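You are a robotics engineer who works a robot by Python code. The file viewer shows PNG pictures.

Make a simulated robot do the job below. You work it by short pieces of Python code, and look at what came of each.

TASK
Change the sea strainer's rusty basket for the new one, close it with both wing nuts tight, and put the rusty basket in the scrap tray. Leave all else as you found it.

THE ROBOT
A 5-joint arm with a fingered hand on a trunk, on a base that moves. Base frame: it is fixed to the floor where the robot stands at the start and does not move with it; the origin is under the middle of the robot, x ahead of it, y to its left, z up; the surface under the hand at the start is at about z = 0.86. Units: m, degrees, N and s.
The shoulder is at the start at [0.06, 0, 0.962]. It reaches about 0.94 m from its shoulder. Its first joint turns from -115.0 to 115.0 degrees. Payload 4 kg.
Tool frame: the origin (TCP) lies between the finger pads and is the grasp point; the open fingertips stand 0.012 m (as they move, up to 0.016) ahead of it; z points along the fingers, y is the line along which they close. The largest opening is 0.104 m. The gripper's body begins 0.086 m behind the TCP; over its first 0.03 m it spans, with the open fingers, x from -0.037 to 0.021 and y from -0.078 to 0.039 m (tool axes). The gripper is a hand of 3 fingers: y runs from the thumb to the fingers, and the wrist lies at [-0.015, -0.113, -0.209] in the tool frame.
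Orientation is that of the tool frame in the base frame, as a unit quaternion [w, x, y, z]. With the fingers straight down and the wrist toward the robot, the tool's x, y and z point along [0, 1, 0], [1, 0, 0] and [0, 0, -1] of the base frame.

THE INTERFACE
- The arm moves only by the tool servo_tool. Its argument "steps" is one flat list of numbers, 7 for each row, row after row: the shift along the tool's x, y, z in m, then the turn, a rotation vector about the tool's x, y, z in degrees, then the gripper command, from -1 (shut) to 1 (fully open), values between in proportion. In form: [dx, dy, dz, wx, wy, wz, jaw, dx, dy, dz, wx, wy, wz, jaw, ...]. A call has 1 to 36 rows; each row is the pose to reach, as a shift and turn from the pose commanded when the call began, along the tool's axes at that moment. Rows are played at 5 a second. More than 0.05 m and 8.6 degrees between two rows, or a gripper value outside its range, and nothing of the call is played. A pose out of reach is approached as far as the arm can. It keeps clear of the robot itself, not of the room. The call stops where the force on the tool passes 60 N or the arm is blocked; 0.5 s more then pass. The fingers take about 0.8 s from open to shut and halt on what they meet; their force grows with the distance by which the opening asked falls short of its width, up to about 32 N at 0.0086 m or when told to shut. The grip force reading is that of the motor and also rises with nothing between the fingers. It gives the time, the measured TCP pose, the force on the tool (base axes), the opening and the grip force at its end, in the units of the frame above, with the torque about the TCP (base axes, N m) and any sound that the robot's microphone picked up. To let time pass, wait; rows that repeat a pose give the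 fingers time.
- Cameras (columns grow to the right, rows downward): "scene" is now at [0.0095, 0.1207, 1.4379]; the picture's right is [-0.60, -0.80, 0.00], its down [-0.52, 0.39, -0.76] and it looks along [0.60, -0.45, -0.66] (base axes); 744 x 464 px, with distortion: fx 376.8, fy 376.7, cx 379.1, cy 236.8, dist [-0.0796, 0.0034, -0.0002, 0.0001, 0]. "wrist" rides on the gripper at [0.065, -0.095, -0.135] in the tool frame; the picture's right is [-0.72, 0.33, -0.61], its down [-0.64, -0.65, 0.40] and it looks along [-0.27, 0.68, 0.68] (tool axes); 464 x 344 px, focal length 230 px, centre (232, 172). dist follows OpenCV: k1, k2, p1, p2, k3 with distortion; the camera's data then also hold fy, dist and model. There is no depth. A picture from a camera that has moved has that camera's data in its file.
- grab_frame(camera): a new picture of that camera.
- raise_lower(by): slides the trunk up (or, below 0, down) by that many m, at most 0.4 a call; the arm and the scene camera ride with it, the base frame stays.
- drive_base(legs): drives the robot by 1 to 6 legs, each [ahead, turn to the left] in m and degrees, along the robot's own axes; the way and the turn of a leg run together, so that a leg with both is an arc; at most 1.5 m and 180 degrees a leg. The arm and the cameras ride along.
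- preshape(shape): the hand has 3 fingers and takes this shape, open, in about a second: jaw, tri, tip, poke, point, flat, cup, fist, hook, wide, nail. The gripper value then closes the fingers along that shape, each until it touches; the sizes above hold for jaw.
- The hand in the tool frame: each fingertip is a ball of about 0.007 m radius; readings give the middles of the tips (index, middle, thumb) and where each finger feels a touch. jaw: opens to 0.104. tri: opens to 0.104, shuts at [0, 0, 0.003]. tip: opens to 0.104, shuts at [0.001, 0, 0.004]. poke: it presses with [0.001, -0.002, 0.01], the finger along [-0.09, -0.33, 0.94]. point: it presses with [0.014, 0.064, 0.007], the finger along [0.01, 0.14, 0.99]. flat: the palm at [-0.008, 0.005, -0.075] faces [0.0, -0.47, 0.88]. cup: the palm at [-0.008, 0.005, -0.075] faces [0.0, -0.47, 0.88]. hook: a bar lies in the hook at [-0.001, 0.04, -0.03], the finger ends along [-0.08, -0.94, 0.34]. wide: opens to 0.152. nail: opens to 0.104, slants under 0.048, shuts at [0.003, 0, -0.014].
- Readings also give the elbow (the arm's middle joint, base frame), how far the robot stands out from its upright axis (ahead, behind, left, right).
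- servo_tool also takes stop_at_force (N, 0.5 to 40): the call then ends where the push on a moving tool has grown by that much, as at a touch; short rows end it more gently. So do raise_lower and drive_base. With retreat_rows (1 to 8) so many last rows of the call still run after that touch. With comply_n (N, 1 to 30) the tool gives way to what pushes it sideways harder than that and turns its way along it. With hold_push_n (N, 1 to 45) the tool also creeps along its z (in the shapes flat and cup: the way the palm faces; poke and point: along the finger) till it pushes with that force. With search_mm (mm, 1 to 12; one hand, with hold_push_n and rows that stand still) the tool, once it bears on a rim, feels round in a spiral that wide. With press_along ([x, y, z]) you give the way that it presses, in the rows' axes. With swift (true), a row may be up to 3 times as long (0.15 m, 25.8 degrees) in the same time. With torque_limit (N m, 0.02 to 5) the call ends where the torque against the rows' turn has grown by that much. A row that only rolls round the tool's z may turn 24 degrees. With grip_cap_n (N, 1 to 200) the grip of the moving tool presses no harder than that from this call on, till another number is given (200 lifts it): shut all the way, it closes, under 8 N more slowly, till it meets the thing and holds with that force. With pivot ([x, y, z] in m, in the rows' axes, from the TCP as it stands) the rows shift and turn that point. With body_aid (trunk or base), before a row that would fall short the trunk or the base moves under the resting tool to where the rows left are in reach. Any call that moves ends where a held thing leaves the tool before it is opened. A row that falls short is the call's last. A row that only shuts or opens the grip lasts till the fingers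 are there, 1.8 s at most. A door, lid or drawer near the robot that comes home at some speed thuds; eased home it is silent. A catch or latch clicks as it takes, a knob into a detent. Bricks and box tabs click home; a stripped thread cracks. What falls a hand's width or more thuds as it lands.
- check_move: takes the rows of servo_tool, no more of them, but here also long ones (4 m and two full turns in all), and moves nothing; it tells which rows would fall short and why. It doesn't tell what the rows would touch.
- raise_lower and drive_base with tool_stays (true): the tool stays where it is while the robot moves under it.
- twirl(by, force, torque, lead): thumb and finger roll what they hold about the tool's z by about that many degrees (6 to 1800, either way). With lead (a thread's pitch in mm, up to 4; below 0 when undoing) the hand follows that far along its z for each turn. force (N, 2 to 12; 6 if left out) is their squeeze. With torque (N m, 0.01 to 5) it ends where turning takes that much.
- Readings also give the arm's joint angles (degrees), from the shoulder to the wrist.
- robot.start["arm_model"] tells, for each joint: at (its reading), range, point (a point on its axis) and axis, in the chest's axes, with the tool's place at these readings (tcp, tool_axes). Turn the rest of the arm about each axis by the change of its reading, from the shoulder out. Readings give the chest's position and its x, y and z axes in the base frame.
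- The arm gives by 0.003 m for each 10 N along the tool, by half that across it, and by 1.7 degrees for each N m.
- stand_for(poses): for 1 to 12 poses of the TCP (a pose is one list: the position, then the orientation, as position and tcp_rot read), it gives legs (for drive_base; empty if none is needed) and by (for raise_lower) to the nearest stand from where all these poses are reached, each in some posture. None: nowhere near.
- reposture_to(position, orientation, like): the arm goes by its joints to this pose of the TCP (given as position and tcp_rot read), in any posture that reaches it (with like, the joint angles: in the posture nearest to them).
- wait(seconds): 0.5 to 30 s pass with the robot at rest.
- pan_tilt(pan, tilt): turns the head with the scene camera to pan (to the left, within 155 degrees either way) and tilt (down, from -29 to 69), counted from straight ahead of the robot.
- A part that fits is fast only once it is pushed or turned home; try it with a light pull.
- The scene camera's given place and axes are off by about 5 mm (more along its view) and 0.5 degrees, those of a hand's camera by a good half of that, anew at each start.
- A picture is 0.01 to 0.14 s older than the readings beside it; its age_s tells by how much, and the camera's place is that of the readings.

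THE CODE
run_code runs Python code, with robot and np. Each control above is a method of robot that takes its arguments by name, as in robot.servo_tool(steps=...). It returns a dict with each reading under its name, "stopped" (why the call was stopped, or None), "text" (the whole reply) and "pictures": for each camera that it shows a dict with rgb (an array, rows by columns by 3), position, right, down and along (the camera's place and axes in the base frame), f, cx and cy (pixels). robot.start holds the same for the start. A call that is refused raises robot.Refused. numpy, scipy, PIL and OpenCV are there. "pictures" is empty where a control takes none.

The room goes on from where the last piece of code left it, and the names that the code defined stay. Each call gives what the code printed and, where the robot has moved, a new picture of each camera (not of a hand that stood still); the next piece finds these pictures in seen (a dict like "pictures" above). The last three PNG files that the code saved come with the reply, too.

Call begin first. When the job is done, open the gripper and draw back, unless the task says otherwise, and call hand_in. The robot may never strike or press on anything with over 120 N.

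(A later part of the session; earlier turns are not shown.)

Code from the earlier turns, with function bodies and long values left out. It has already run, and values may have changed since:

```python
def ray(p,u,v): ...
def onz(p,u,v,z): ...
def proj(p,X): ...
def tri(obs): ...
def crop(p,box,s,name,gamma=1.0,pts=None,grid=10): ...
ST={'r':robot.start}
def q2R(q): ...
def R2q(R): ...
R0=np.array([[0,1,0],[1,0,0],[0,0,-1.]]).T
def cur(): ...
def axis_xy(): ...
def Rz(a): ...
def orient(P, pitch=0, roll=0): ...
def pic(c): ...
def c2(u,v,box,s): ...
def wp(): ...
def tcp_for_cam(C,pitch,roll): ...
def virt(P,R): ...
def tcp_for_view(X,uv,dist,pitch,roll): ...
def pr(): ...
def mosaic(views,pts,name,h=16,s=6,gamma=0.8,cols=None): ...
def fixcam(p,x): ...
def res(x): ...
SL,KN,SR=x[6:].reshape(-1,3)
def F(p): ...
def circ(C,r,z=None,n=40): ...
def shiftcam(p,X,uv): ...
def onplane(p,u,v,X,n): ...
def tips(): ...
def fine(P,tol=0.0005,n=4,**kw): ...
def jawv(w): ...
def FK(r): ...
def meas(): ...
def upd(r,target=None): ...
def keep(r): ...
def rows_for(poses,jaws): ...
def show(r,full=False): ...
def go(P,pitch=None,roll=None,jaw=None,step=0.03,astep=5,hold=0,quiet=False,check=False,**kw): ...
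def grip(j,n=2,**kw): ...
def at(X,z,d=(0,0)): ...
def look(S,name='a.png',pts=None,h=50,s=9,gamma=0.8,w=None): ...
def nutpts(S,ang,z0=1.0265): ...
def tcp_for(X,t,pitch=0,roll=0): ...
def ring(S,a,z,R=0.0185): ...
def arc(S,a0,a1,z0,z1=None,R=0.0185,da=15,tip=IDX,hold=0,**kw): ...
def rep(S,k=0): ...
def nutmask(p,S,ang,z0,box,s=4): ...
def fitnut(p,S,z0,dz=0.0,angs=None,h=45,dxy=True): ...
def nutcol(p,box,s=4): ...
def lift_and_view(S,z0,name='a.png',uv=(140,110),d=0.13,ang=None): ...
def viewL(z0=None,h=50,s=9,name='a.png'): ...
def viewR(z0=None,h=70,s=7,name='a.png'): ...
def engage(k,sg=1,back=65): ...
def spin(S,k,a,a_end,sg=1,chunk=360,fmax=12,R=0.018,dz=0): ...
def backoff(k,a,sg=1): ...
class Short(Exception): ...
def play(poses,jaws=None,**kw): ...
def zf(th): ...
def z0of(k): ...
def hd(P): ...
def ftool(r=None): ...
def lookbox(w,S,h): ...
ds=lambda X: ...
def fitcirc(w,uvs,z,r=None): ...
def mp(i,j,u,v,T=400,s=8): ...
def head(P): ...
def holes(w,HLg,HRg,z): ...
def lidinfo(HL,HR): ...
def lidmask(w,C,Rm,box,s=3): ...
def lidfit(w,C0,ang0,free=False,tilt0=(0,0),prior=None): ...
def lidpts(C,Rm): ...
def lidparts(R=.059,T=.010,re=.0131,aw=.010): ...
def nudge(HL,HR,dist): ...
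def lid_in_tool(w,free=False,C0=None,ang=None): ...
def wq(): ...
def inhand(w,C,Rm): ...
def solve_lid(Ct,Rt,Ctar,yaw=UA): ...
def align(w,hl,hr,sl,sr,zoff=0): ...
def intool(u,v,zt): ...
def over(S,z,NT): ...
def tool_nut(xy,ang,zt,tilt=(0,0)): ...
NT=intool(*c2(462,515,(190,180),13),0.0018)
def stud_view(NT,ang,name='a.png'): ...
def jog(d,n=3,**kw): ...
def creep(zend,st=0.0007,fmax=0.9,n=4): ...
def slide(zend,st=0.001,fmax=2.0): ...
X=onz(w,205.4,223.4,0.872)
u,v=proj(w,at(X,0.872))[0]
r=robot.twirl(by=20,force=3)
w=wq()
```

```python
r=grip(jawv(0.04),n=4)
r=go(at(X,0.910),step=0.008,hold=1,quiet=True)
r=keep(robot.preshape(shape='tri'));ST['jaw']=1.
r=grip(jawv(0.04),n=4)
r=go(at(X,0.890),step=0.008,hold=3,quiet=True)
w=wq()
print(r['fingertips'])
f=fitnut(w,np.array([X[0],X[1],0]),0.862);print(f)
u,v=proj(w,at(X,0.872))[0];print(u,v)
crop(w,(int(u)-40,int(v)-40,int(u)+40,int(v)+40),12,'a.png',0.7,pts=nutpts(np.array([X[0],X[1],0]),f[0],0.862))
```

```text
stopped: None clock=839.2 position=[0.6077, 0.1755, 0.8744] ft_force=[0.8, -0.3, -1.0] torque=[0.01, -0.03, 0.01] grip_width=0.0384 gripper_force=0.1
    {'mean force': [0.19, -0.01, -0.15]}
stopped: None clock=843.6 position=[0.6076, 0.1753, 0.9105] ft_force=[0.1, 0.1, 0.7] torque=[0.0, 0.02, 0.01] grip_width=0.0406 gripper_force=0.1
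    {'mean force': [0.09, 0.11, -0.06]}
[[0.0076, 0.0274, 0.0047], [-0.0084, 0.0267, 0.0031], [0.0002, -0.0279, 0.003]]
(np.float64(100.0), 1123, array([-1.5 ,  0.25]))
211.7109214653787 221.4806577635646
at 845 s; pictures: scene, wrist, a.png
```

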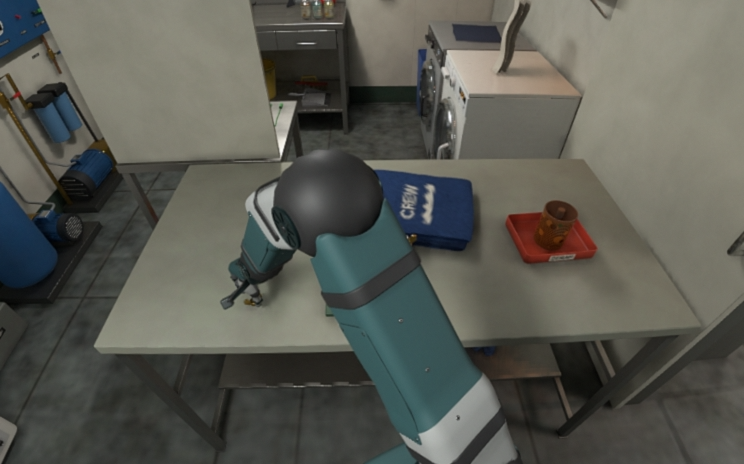

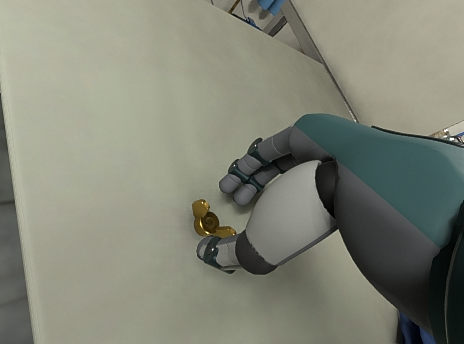

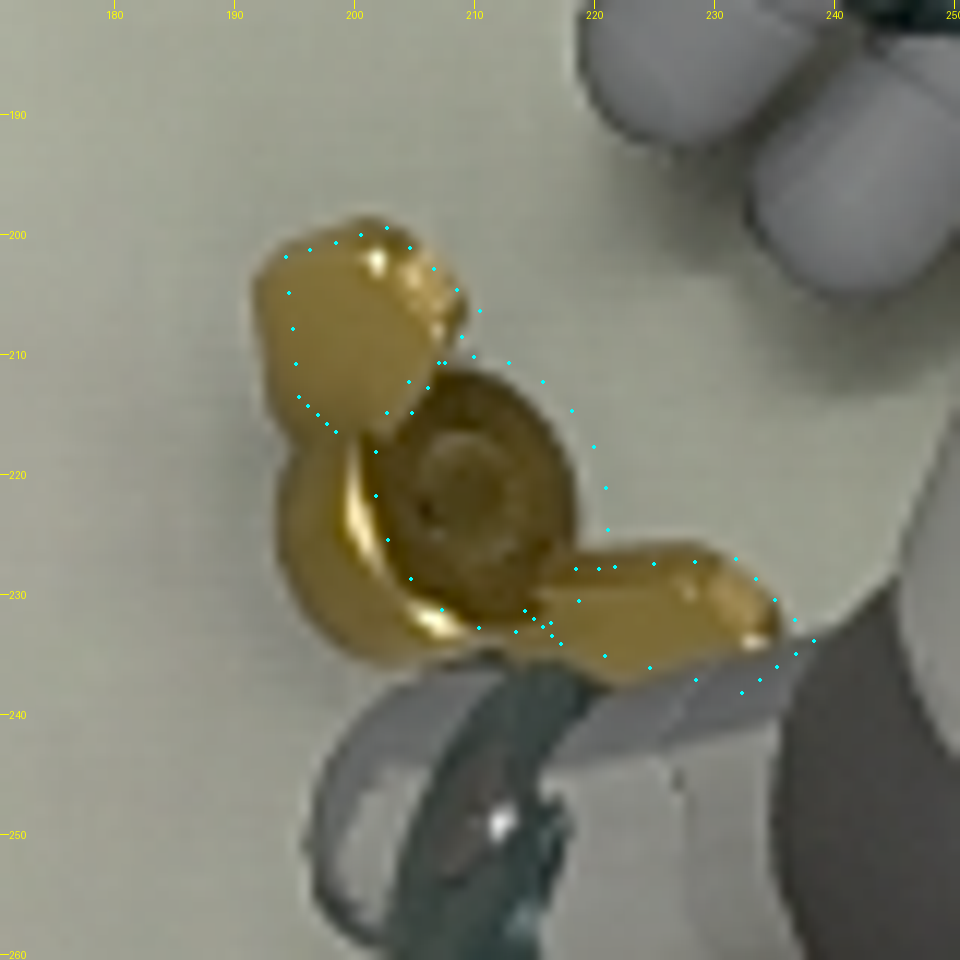

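```python
X=onz(w,209.5,222,0.872);print(X)
r=go(at(X,0.880),step=0.006,hold=1,stop_at_force=4)
r=go(at(X,0.8732),step=0.002,hold=3,stop_at_force=4)
w=wq()
crop(w,(184,176,264,256),12,'b.png',0.7,pts=nutpts(np.array([X[0],X[1],0]),100,0.862))
r=grip(jawv(0.024),n=3)
r=grip(-1,n=6,grip_cap_n=7)
print(r['fingertips'],r.get('touch'))
w=wq()
crop(w,(184,176,264,256),12,'a.png',0.7,pts=nutpts(np.array([X[0],X[1],0]),100,0.862))
```

```text
[0.6052 0.1758 0.872 ]
stopped: None clock=845.7 position=[0.6056, 0.1747, 0.8817] ft_force=[-0.1, -0.1, -0.9] torque=[0.01, -0.03, 0.01] grip_width=0.0411 gripper_force=0.2
stopped: None clock=847.3 position=[0.6046, 0.1771, 0.8726] ft_force=[-0.2, -0.4, -0.2] torque=[0.0, 0.0, -0.04] grip_width=0.0411 gripper_force=0.0
    {'mean force': [-0.06, 0.06, -0.39]}
stopped: None clock=849.1 position=[0.6046, 0.1771, 0.8726] ft_force=[0.1, 0.4, -0.4] torque=[0.02, 0.01, 0.02] grip_width=0.0257 gripper_force=0.0
    {'mean force': [-0.01, -0.04, -0.2]}
stopped: None clock=850.9 position=[0.6045, 0.1771, 0.8726] ft_force=[-0.9, 0.0, -0.4] torque=[-0.01, -0.01, -0.02] grip_width=0.0119 gripper_force=7.5
    {'mean force': [0.31, 0.08, 0.1], 'touch': [[0.0039, 0.0082, 0.0037], [-0.0057, 0.0067, 0.0034], [0.001, -0.0087, 0.0027]]}
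[[0.0094, 0.012, 0.0044], [-0.0096, 0.0115, 0.0047], [0.0005, -0.0138, 0.0033]] [[0.0039, 0.0082, 0.0037], [-0.0057, 0.0067, 0.0034], [0.001, -0.0087, 0.0027]]
at 851 s; pictures: scene, wrist, b.png, a.png
```

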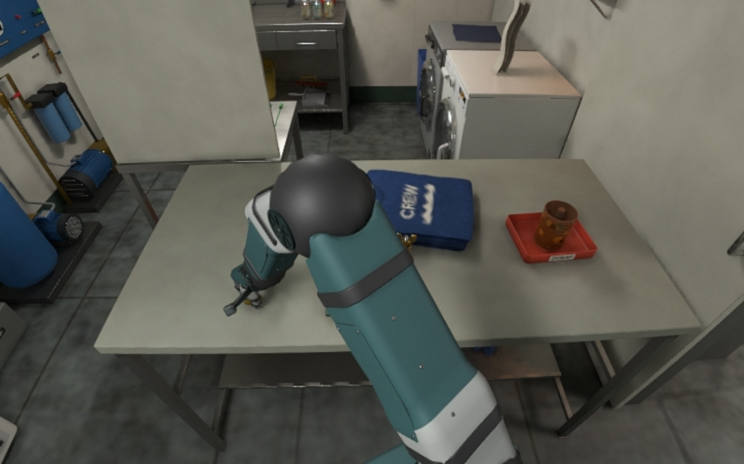

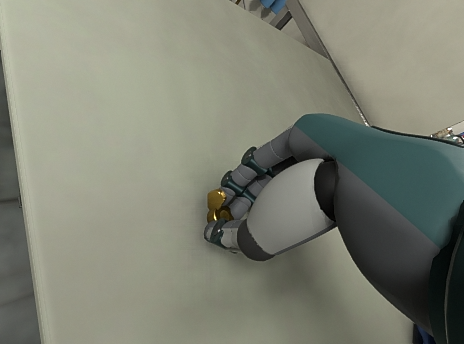

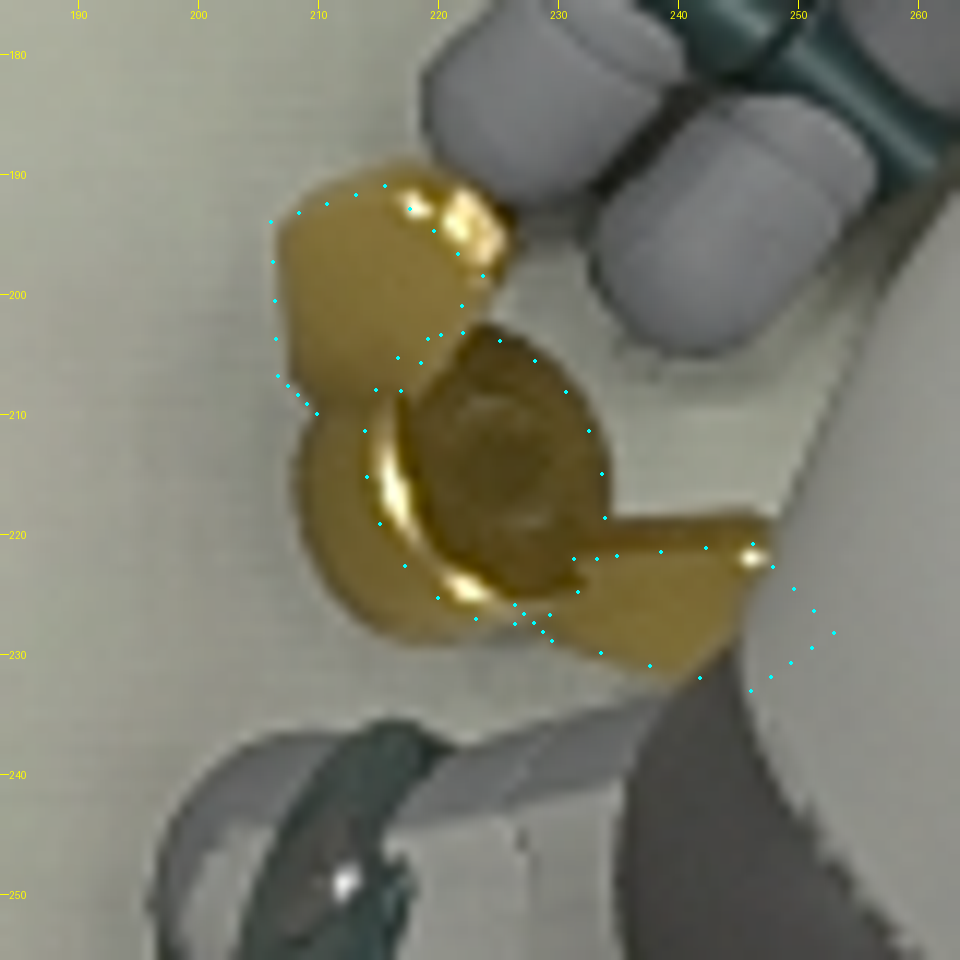

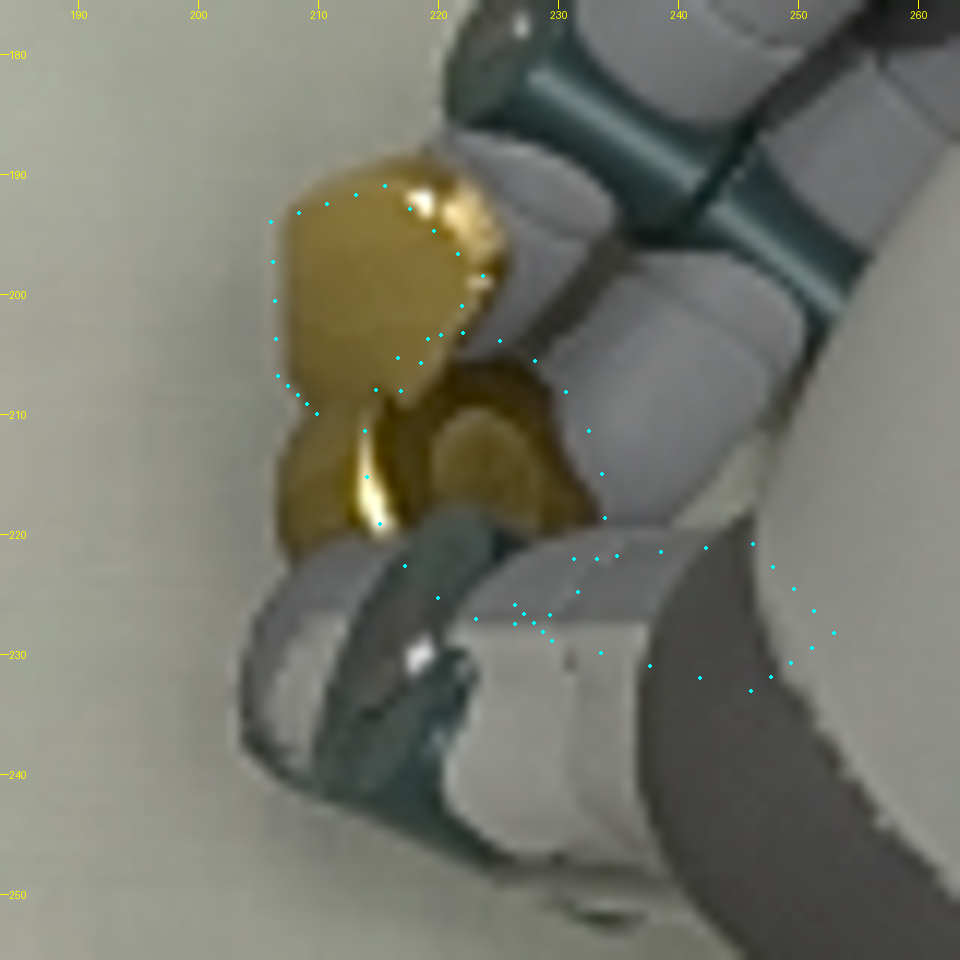

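```python
T=np.array(r['touch'])[:,:2]
A=2*(T[1:]-T[0]);b=(T[1:]**2).sum(1)-(T[0]**2).sum();c=np.linalg.solve(A,b);print(c,np.linalg.norm(T-c,axis=1))
r=go(at(ST['cmd'][0],0.895),step=0.004,hold=2)
r=go(at(ST['cmd'][0],0.95),step=0.012,quiet=True)
r=go(at(ST['cmd'][0],1.095),step=0.02,hold=2)
T=np.array(r['touch'])[:,:2]
A=2*(T[1:]-T[0]);b=(T[1:]**2).sum(1)-(T[0]**2).sum();c=np.linalg.solve(A,b);print(c,np.linalg.norm(T-c,axis=1))
w=wq()
print(intool(224,215.7,0.0008))
w0=F(virt(np.zeros(3),R0));w0['rgb']=w['rgb']
crop(w0,(194,180,254,240),16,'a.png',0.6,pts=tool_nut(c,84,0.0008))
print(NT)
```

```text
[0.0002 0.0001] [0.0089 0.0089 0.0089]
stopped: None clock=852.6 position=[0.6047, 0.1757, 0.8951] ft_force=[1.0, 0.0, 0.5] torque=[0.01, 0.01, -0.01] grip_width=0.0124 gripper_force=6.9
    {'mean force': [0.06, -0.29, -0.29], 'touch': [[0.0054, 0.0083, 0.0038], [-0.0056, 0.0083, 0.0033], [0.0006, -0.0082, 0.0026]]}
stopped: None clock=856.9 position=[0.6074, 0.1738, 1.095] ft_force=[-0.1, 0.7, -0.4] torque=[0.04, -0.01, 0.01] grip_width=0.0124 gripper_force=7.0
    {'mean force': [-0.04, -0.17, -0.16], 'touch': [[0.0048, 0.0076, 0.003], [-0.0062, 0.0087, 0.0038], [0.0014, -0.0078, 0.0027]]}
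[-0.0014  0.0009] [0.0091 0.0091 0.0091]
[-0.0003 -0.0007  0.0008]
[-0.0027 -0.0018  0.0018]
at 857 s; pictures: scene, wrist, a.png
```

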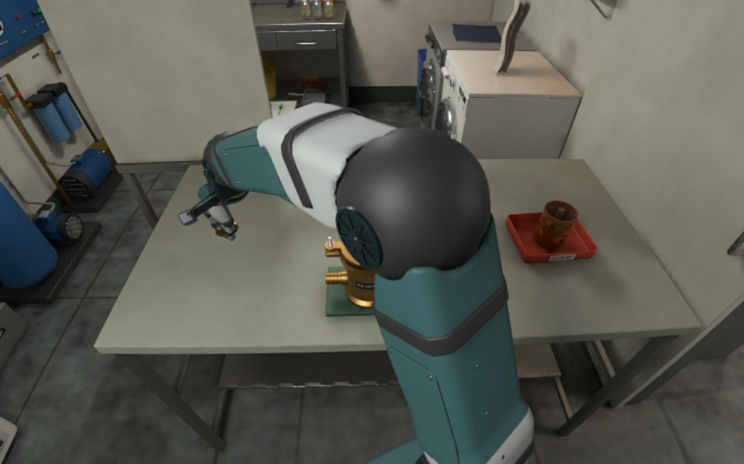

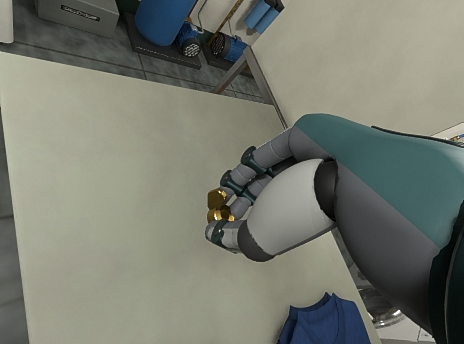

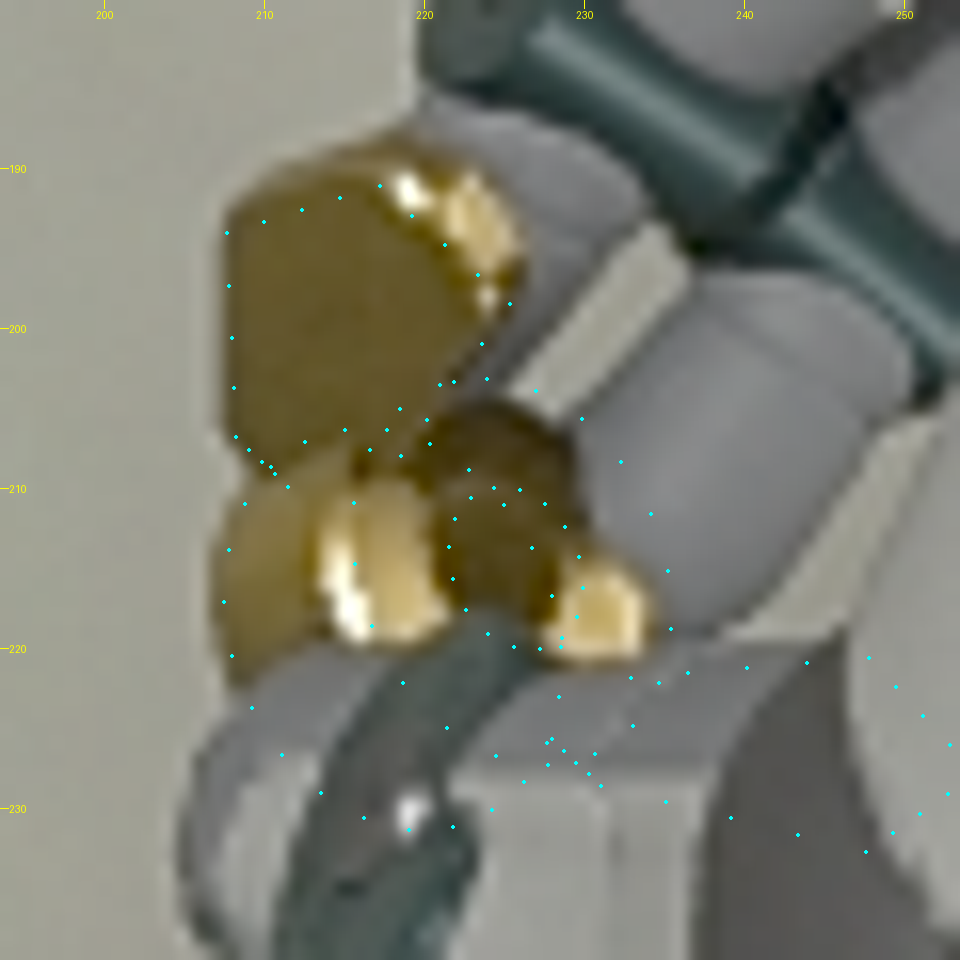

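```python
cs=[]
for i in range(6):
    r=robot.wait(seconds=0.5);cs.append(r['touch'])
T=np.mean(cs,0);print(T);T=T[:,:2]
A=2*(T[1:]-T[0]);b=(T[1:]**2).sum(1)-(T[0]**2).sum();c=np.linalg.solve(A,b);print(c,np.linalg.norm(T-c,axis=1))
NT=np.array([-0.0003,-0.0005,0.0008])
r=go(over(SL,1.095,NT),step=0.02,hold=1)
r=go(over(SL,1.075,NT),step=0.005,hold=3)
w=wq()
u,v=proj(w,at(SL,1.0465))[0];print(u,v)
crop(w,(170,190,250,270),12,'a.png',0.7,pts=np.vstack([circ(at(SL,1.0465),.003,n=12),circ(at(SL,1.0265),.004,n=16)]))
print(FK(r)[0],ST['cmd'][0])
```

```text
[[ 0.0055  0.0079  0.0039]
 [-0.0059  0.0075  0.0042]
 [ 0.001  -0.0079  0.0028]]
[0.     0.0009] [0.0089 0.0089 0.0089]
stopped: None clock=862.6 position=[0.5562, -0.01, 1.0956] ft_force=[-1.2, 0.7, -0.7] torque=[-0.01, -0.01, 0.01] grip_width=0.0106 gripper_force=6.4
    {'touch': [[0.0049, 0.008, 0.004], [-0.0064, 0.0072, 0.0038], [0.0002, -0.0076, 0.0037]]}
stopped: None clock=864.5 position=[0.5541, -0.0082, 1.0728] ft_force=[-0.1, -0.2, 0.6] torque=[-0.01, 0.0, 0.0] grip_width=0.0106 gripper_force=7.1
    {'mean force': [-0.05, -0.25, -0.3], 'touch': [[0.0049, 0.0083, 0.0033], [-0.0061, 0.0065, 0.0045], [-0.0002, -0.0079, 0.0036]]}
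205.13607234986006 224.73521033224011
[ 0.5548 -0.0091  1.073 ] [ 0.5539 -0.0081  1.0744]
at 865 s; pictures: scene, wrist, a.png
```

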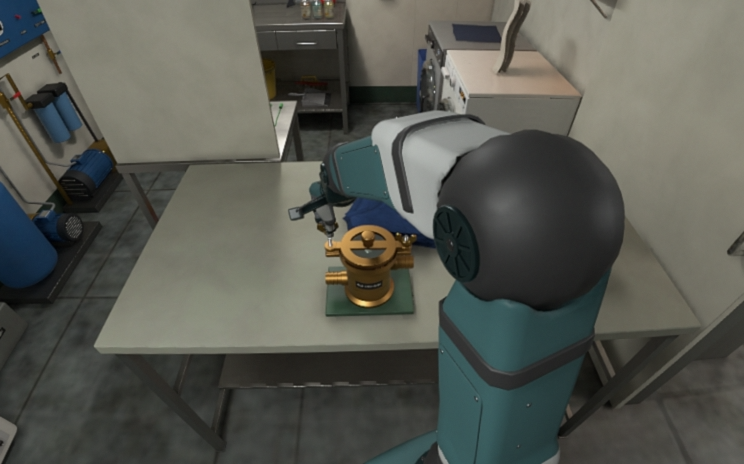

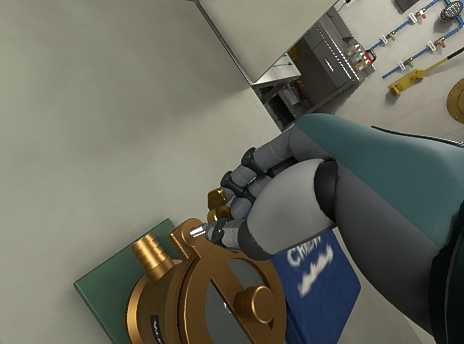

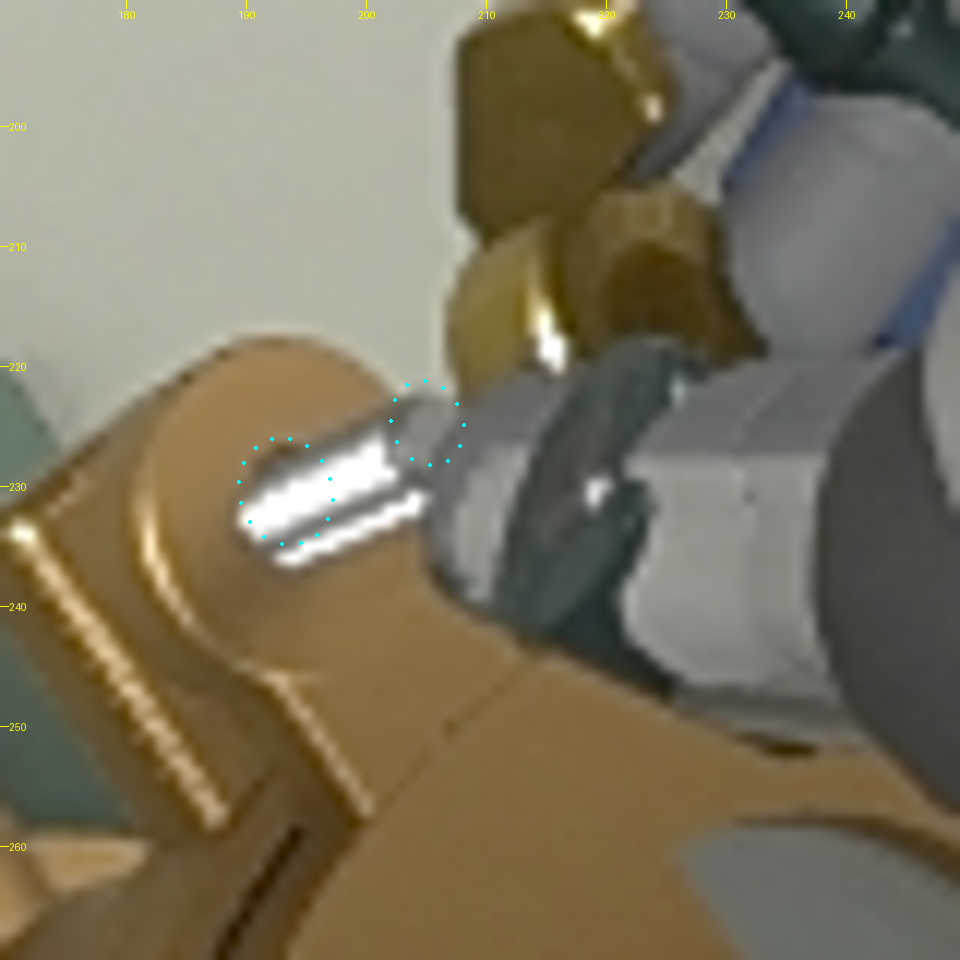

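```python
r=go(over(SL,1.062,NT),step=0.003,hold=3)
print(FK(r)[0],ST['cmd'][0])
w,zb=stud_view(NT,84,'b.png')
ok=creep(1.053)
print(ok)
w,zb=stud_view(NT,84,'a.png')
```

```text
stopped: None clock=866.3 position=[0.5533, -0.0092, 1.0619] ft_force=[0.2, 0.7, -0.2] torque=[-0.02, 0.01, 0.0] grip_width=0.0123 gripper_force=7.2
    {'mean force': [-0.14, 0.09, -0.21], 'touch': [[0.0045, 0.0077, 0.0043], [-0.006, 0.0068, 0.0045], [-0.0003, -0.0086, 0.0034]]}
[ 0.5549 -0.0091  1.0611] [ 0.5537 -0.0084  1.062 ]
1.0613 [ 0.5549 -0.0091  1.0598] [-0.19  0.08 -0.3 ] [0.0002, -0.009, 0.0031]
1.0606 [ 0.5549 -0.0091  1.0599] [ 0.2   0.33 -0.1 ] [0.0016, -0.0091, 0.0028]
1.0599 [ 0.5549 -0.0091  1.0599] [ 0.02  0.18 -0.06] [0.0005, -0.0093, 0.0031]
1.0592 [ 0.5544 -0.009   1.0585] [-0.35 -0.33  0.26] [0.0012, -0.0076, 0.0036]
1.0585 [ 0.5547 -0.0089  1.0579] [-0.08 -0.12  1.42] [0.0008, -0.0085, 0.0024]
False
at 871 s; pictures: scene, wrist, b.png, a.png
```

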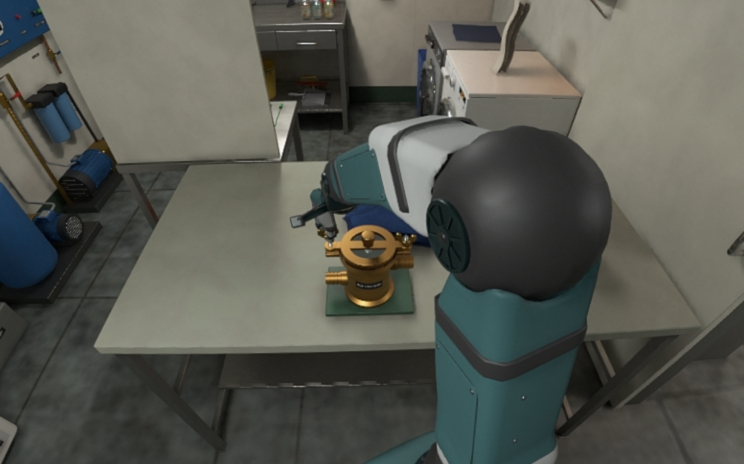

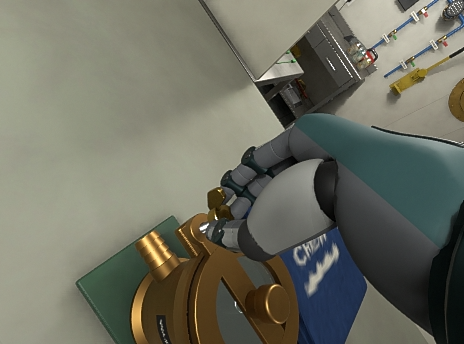

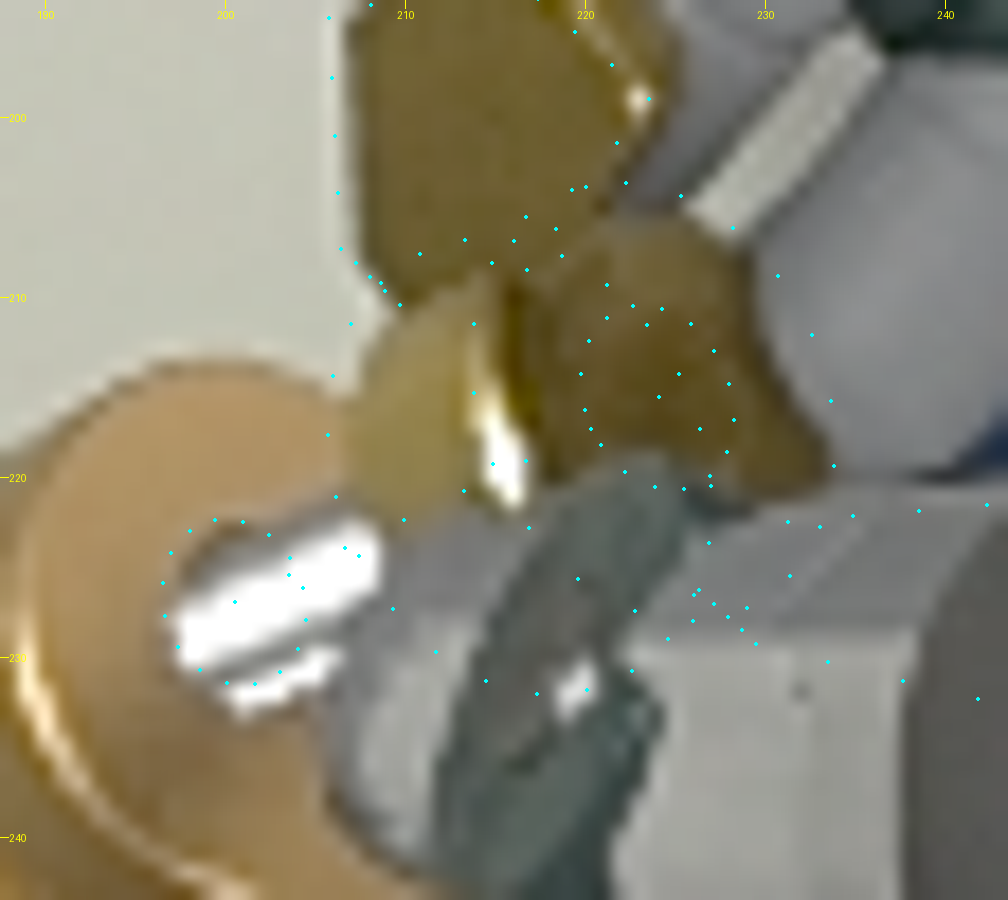

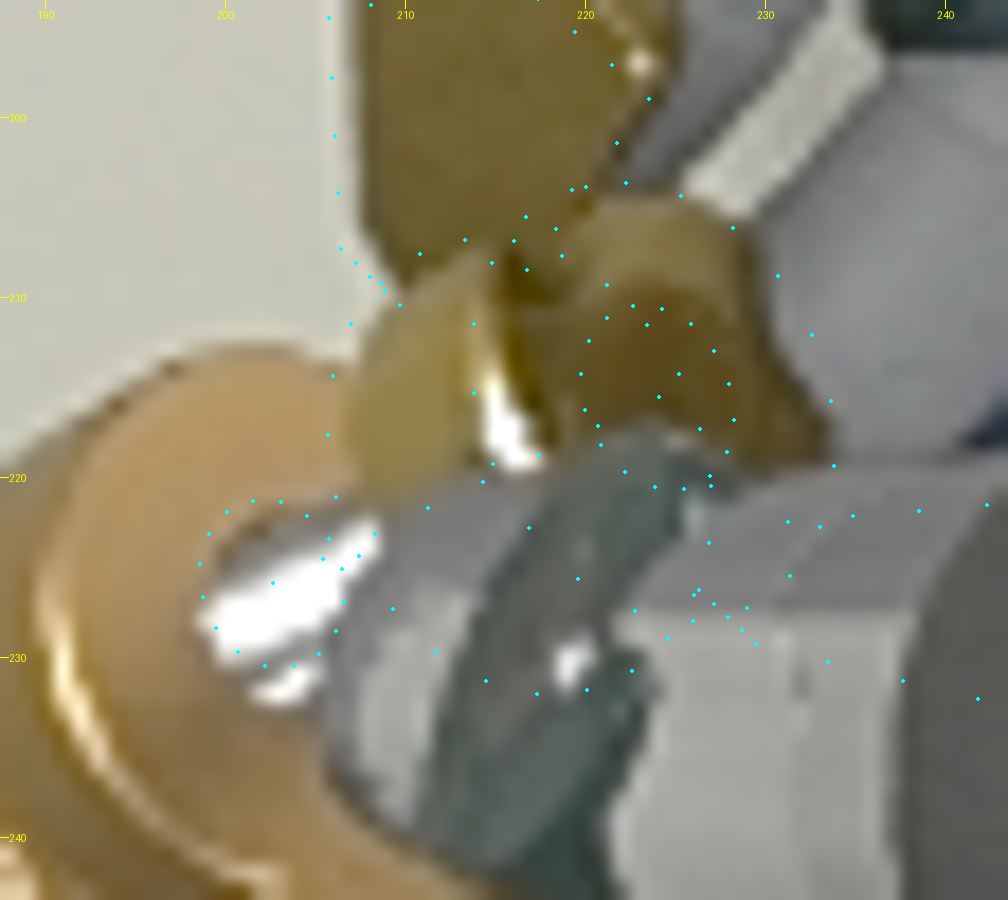

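```python
r=jog(np.array([0,0,0.003]),n=3)
ex,ey=hd(ST['cmd'][0])
r=jog(-0.0015*ex-0.0007*ey,n=5)
print(FK(r)[0],ST['cmd'][0],r['mean force'],r['fingertips'])
w,zb=stud_view(NT,84,'a.png')
```

```text
[ 0.5545 -0.0109  1.0608] [ 0.5529 -0.0098  1.0615] [0.13, -0.01, -0.21] [[0.0089, 0.012, 0.0046], [-0.0092, 0.0112, 0.0037], [0.0004, -0.0137, 0.0016]]
at 873 s; pictures: scene, wrist, a.png
```

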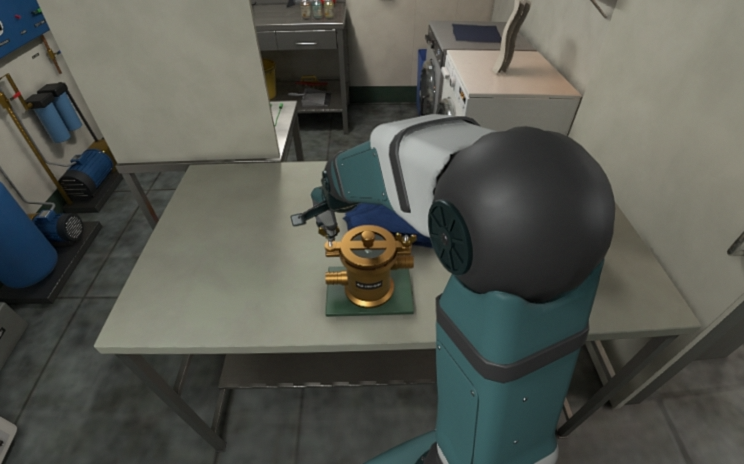

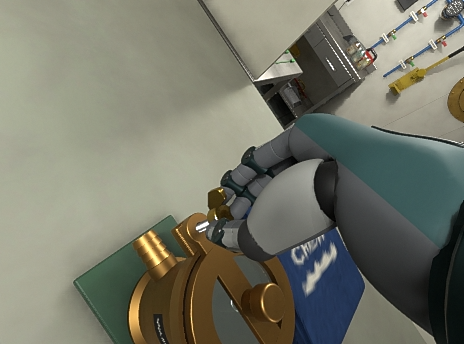

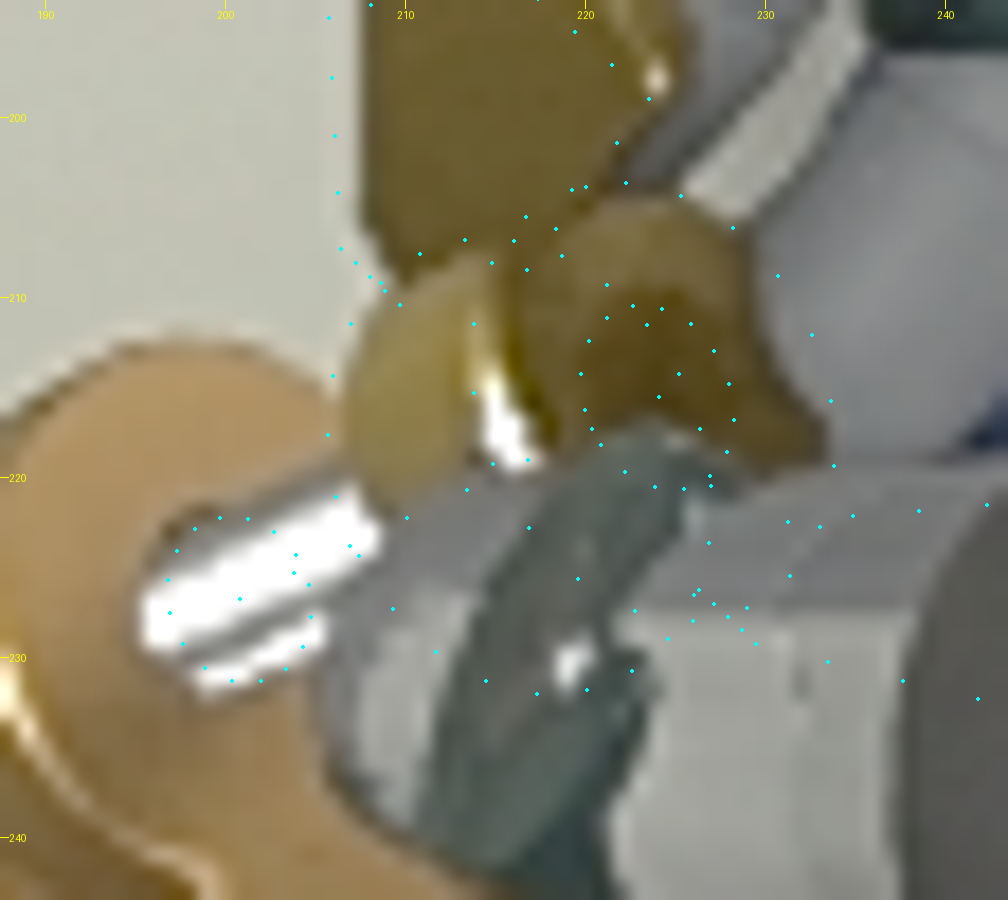

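```python
ok=creep(1.053)
print(ok)
w,zb=stud_view(NT,84,'a.png')
```

```text
1.0608 [ 0.5545 -0.0109  1.0596] [-0.07 -0.07 -0.56] [0.0009, -0.0081, 0.0031]
1.0601 [ 0.5545 -0.0109  1.0596] [-0.16 -0.36 -0.18] [0.0011, -0.0076, 0.0027]
1.0594 [ 0.5544 -0.0109  1.0584] [ 0.    0.01 -0.39] [0.0011, -0.0078, 0.0027]
1.0587 [ 0.5546 -0.0109  1.0578] [ 0.18 -0.01  1.1 ] [0.0005, -0.0085, 0.0035]
False
at 876 s; pictures: scene, wrist, a.png
```

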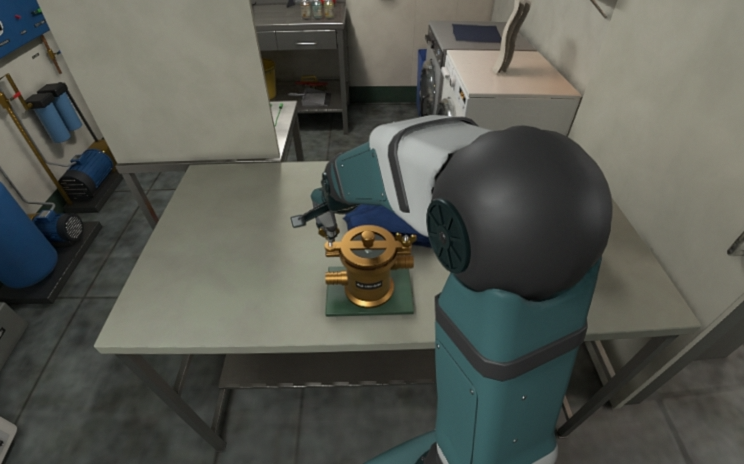

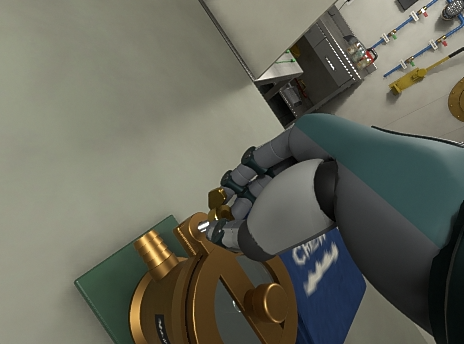

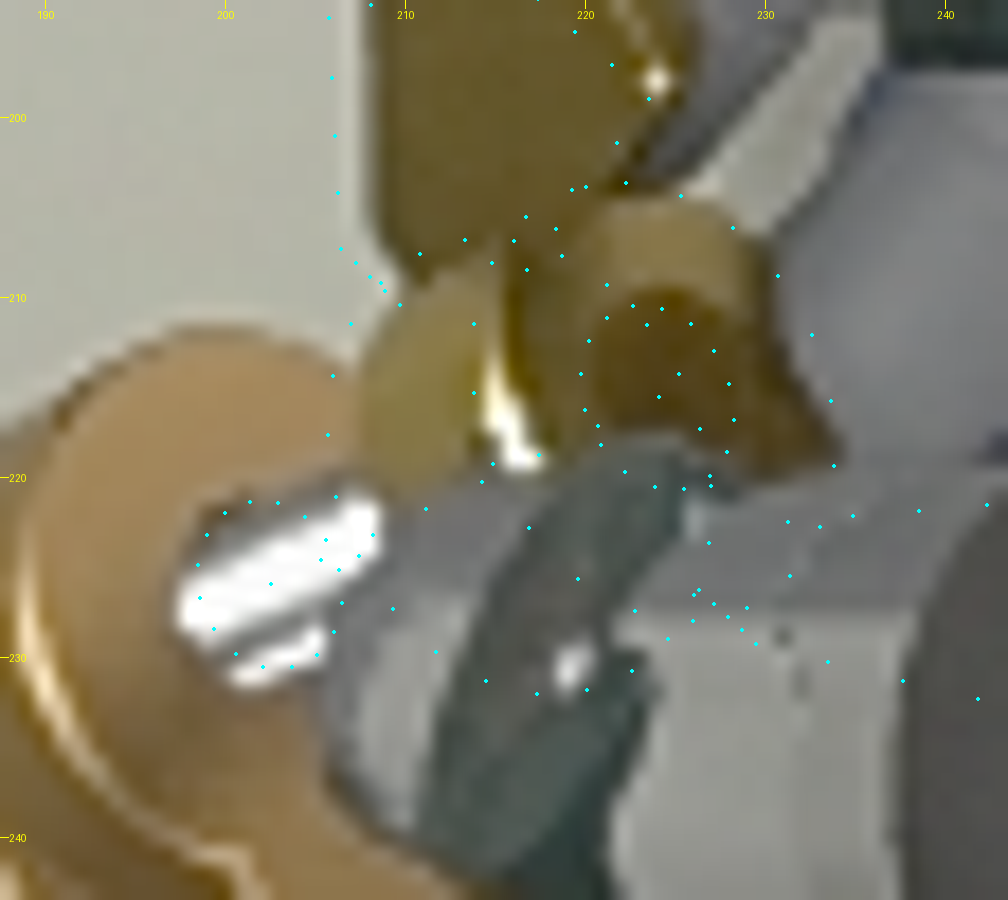

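```python
r=robot.wait(seconds=2);print(r['mean force'],r['position'],r['tcp_rot'],r['torque'])
ims=[pic('wrist')['rgb'].astype(float) for i in range(4)]
w0=F(virt(np.zeros(3),R0));w0['rgb']=np.mean(ims,0).astype(np.uint8)
N=intool(224.5,214.5,0.0003);B=intool(201.5,226.2,0.0303);print(N,B,(B-N)*1000)
tp=lambda x,y,z:R0@np.array([x,y,z])
pts=np.vstack([circ(tp(*N),.0044,n=16),circ(tp(*N),.0088,n=32),circ(tp(N[0],N[1],N[2]+.01),.0098,n=32),circ(tp(*B),.004,n=16),circ(tp(B[0],B[1],B[2]-.01),.004,n=16),circ(tp(*B),.0125,n=32)])
crop(w0,(184,194,240,244),18,'a.png',0.6,pts=pts)
s=pic('scene');u,v=proj(s,at(SL,1.05))[0];print(u,v)
crop(s,(int(u)-22,int(v)-22,int(u)+22,int(v)+22),20,'b.png',0.8)
```

```text
[-0.2, -0.07, 1.35] [0.5537, -0.0102, 1.0586] [0.001, 0.723, 0.69, -0.001] [-0.01, 0.0, -0.01]
[-0.      0.0001  0.0003] [ 0.0012 -0.0024  0.0303] [ 1.1794 -2.5097 30.    ]
327.79742299801836 233.4727527670673
at 878 s; pictures: scene, wrist, a.png, b.png
```

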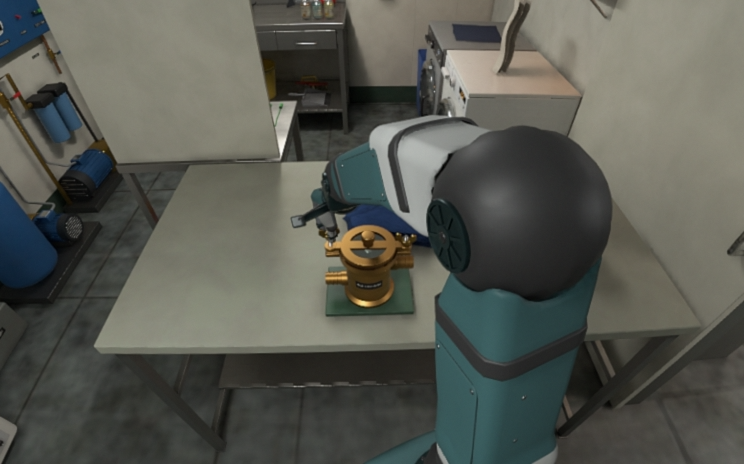

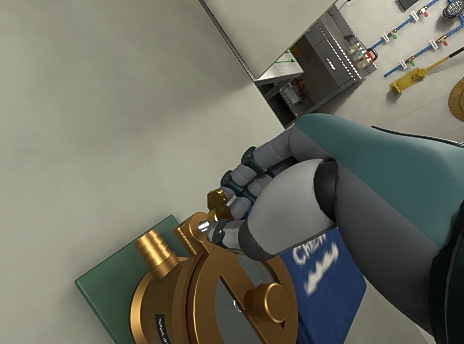

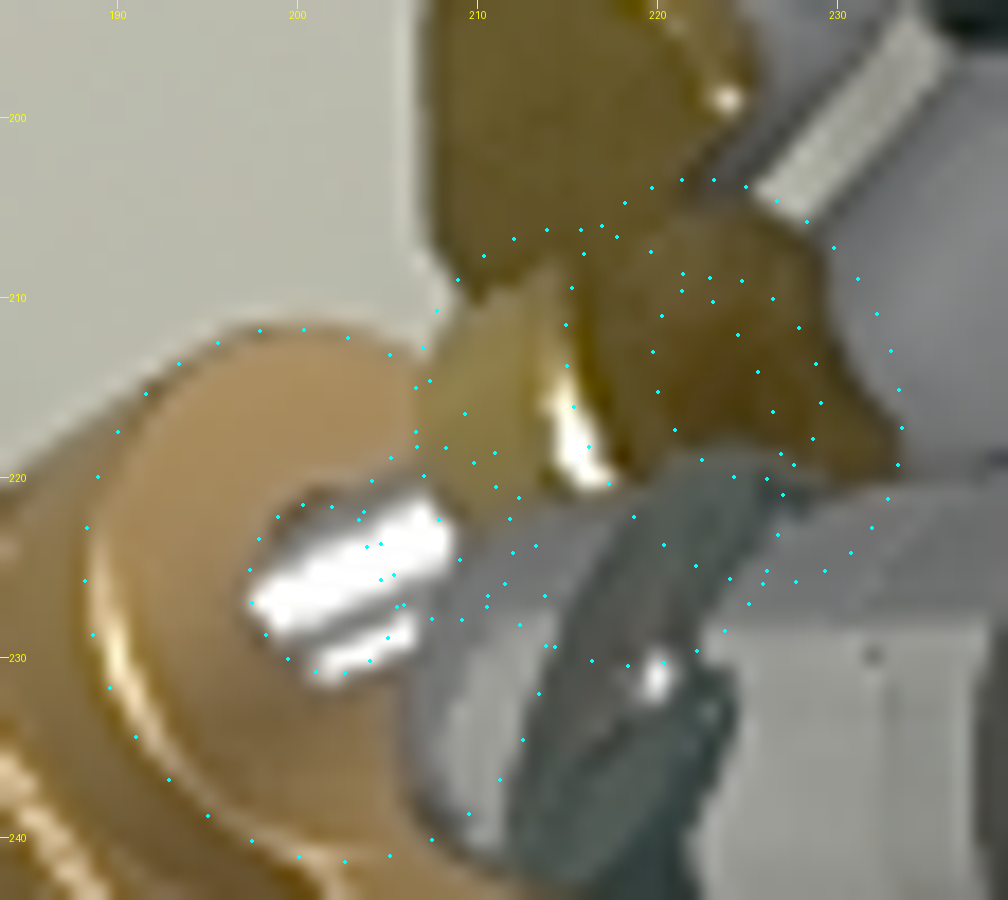

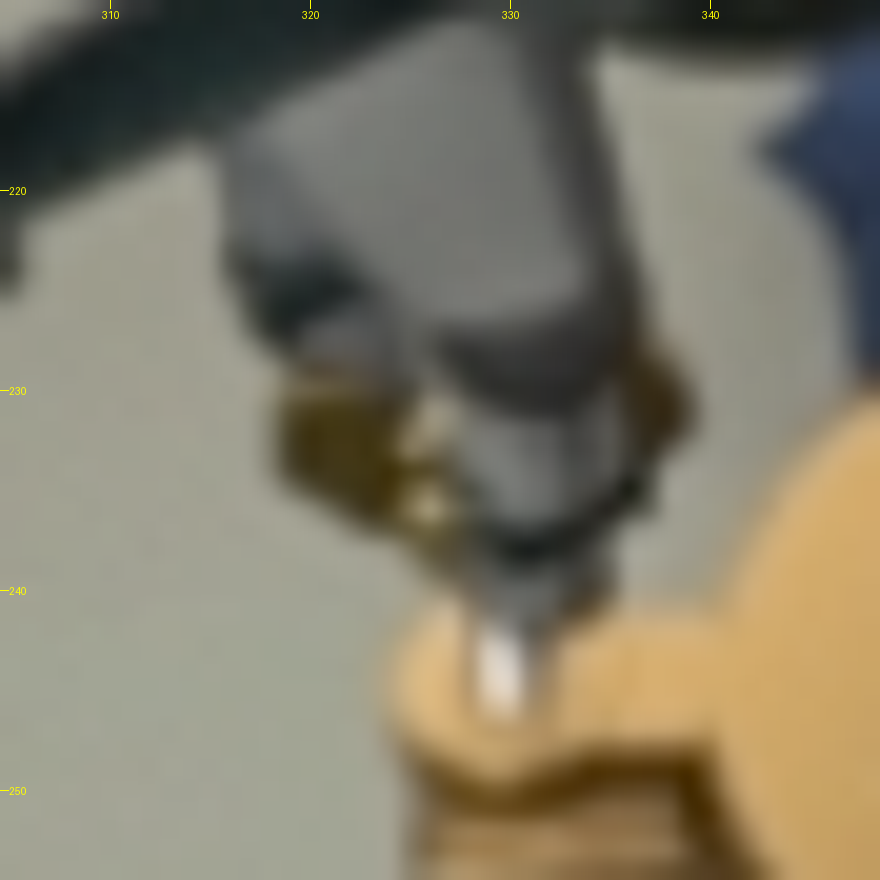

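```python
def retry(dx,dy,zend=1.0545):
    r=jog(np.array([0,0,1.0612-ST['cmd'][0][2]]),n=3)
    ex,ey=hd(ST['cmd'][0])
    r=jog(dx*ex+dy*ey,n=4)
    return creep(zend)
ok=retry(0.0009,-0.0009);print(ok)
w,zb=stud_view(NT,84,'a.png')
```

```text
1.0605 [ 0.5536 -0.0099  1.0592] [ 0.16  0.05 -0.53] [0.0013, -0.009, 0.0027]
1.0598 [ 0.5529 -0.0108  1.0582] [ 0.09  0.22 -0.45] [0.0016, -0.0085, 0.0028]
1.0591 [ 0.5529 -0.0108  1.0582] [-0.04 -0.02 -0.3 ] [0.0011, -0.0081, 0.0027]
1.0584 [ 0.5529 -0.0108  1.0569] [ 0.11  0.01 -0.36] [0.0002, -0.0077, 0.0015]
1.0577 [ 0.5536 -0.0099  1.0565] [ 0.11  0.29 -0.18] [0.0004, -0.0076, 0.0012]
1.057 [ 0.5529 -0.0098  1.0557] [ 0.21 -0.26 -0.4 ] [-0.0002, -0.0081, 0.0019]
1.0563 [ 0.5528 -0.0099  1.0545] [-0.4   0.04 -0.4 ] [0.0005, -0.0076, 0.0016]
1.0556 [ 0.5531 -0.0099  1.0539] [ 0.19 -0.13 -0.46] [0.0003, -0.0081, 0.0014]
1.0549 [ 0.5531 -0.0099  1.0539] [-0.05 -0.18 -0.35] [-0.0001, -0.0081, 0.0022]
1.0542 [ 0.5543 -0.01    1.0533] [ 0.11  0.23 -0.35] [0.0008, -0.0082, 0.0035]
True
at 890 s; pictures: scene, wrist, a.png
```

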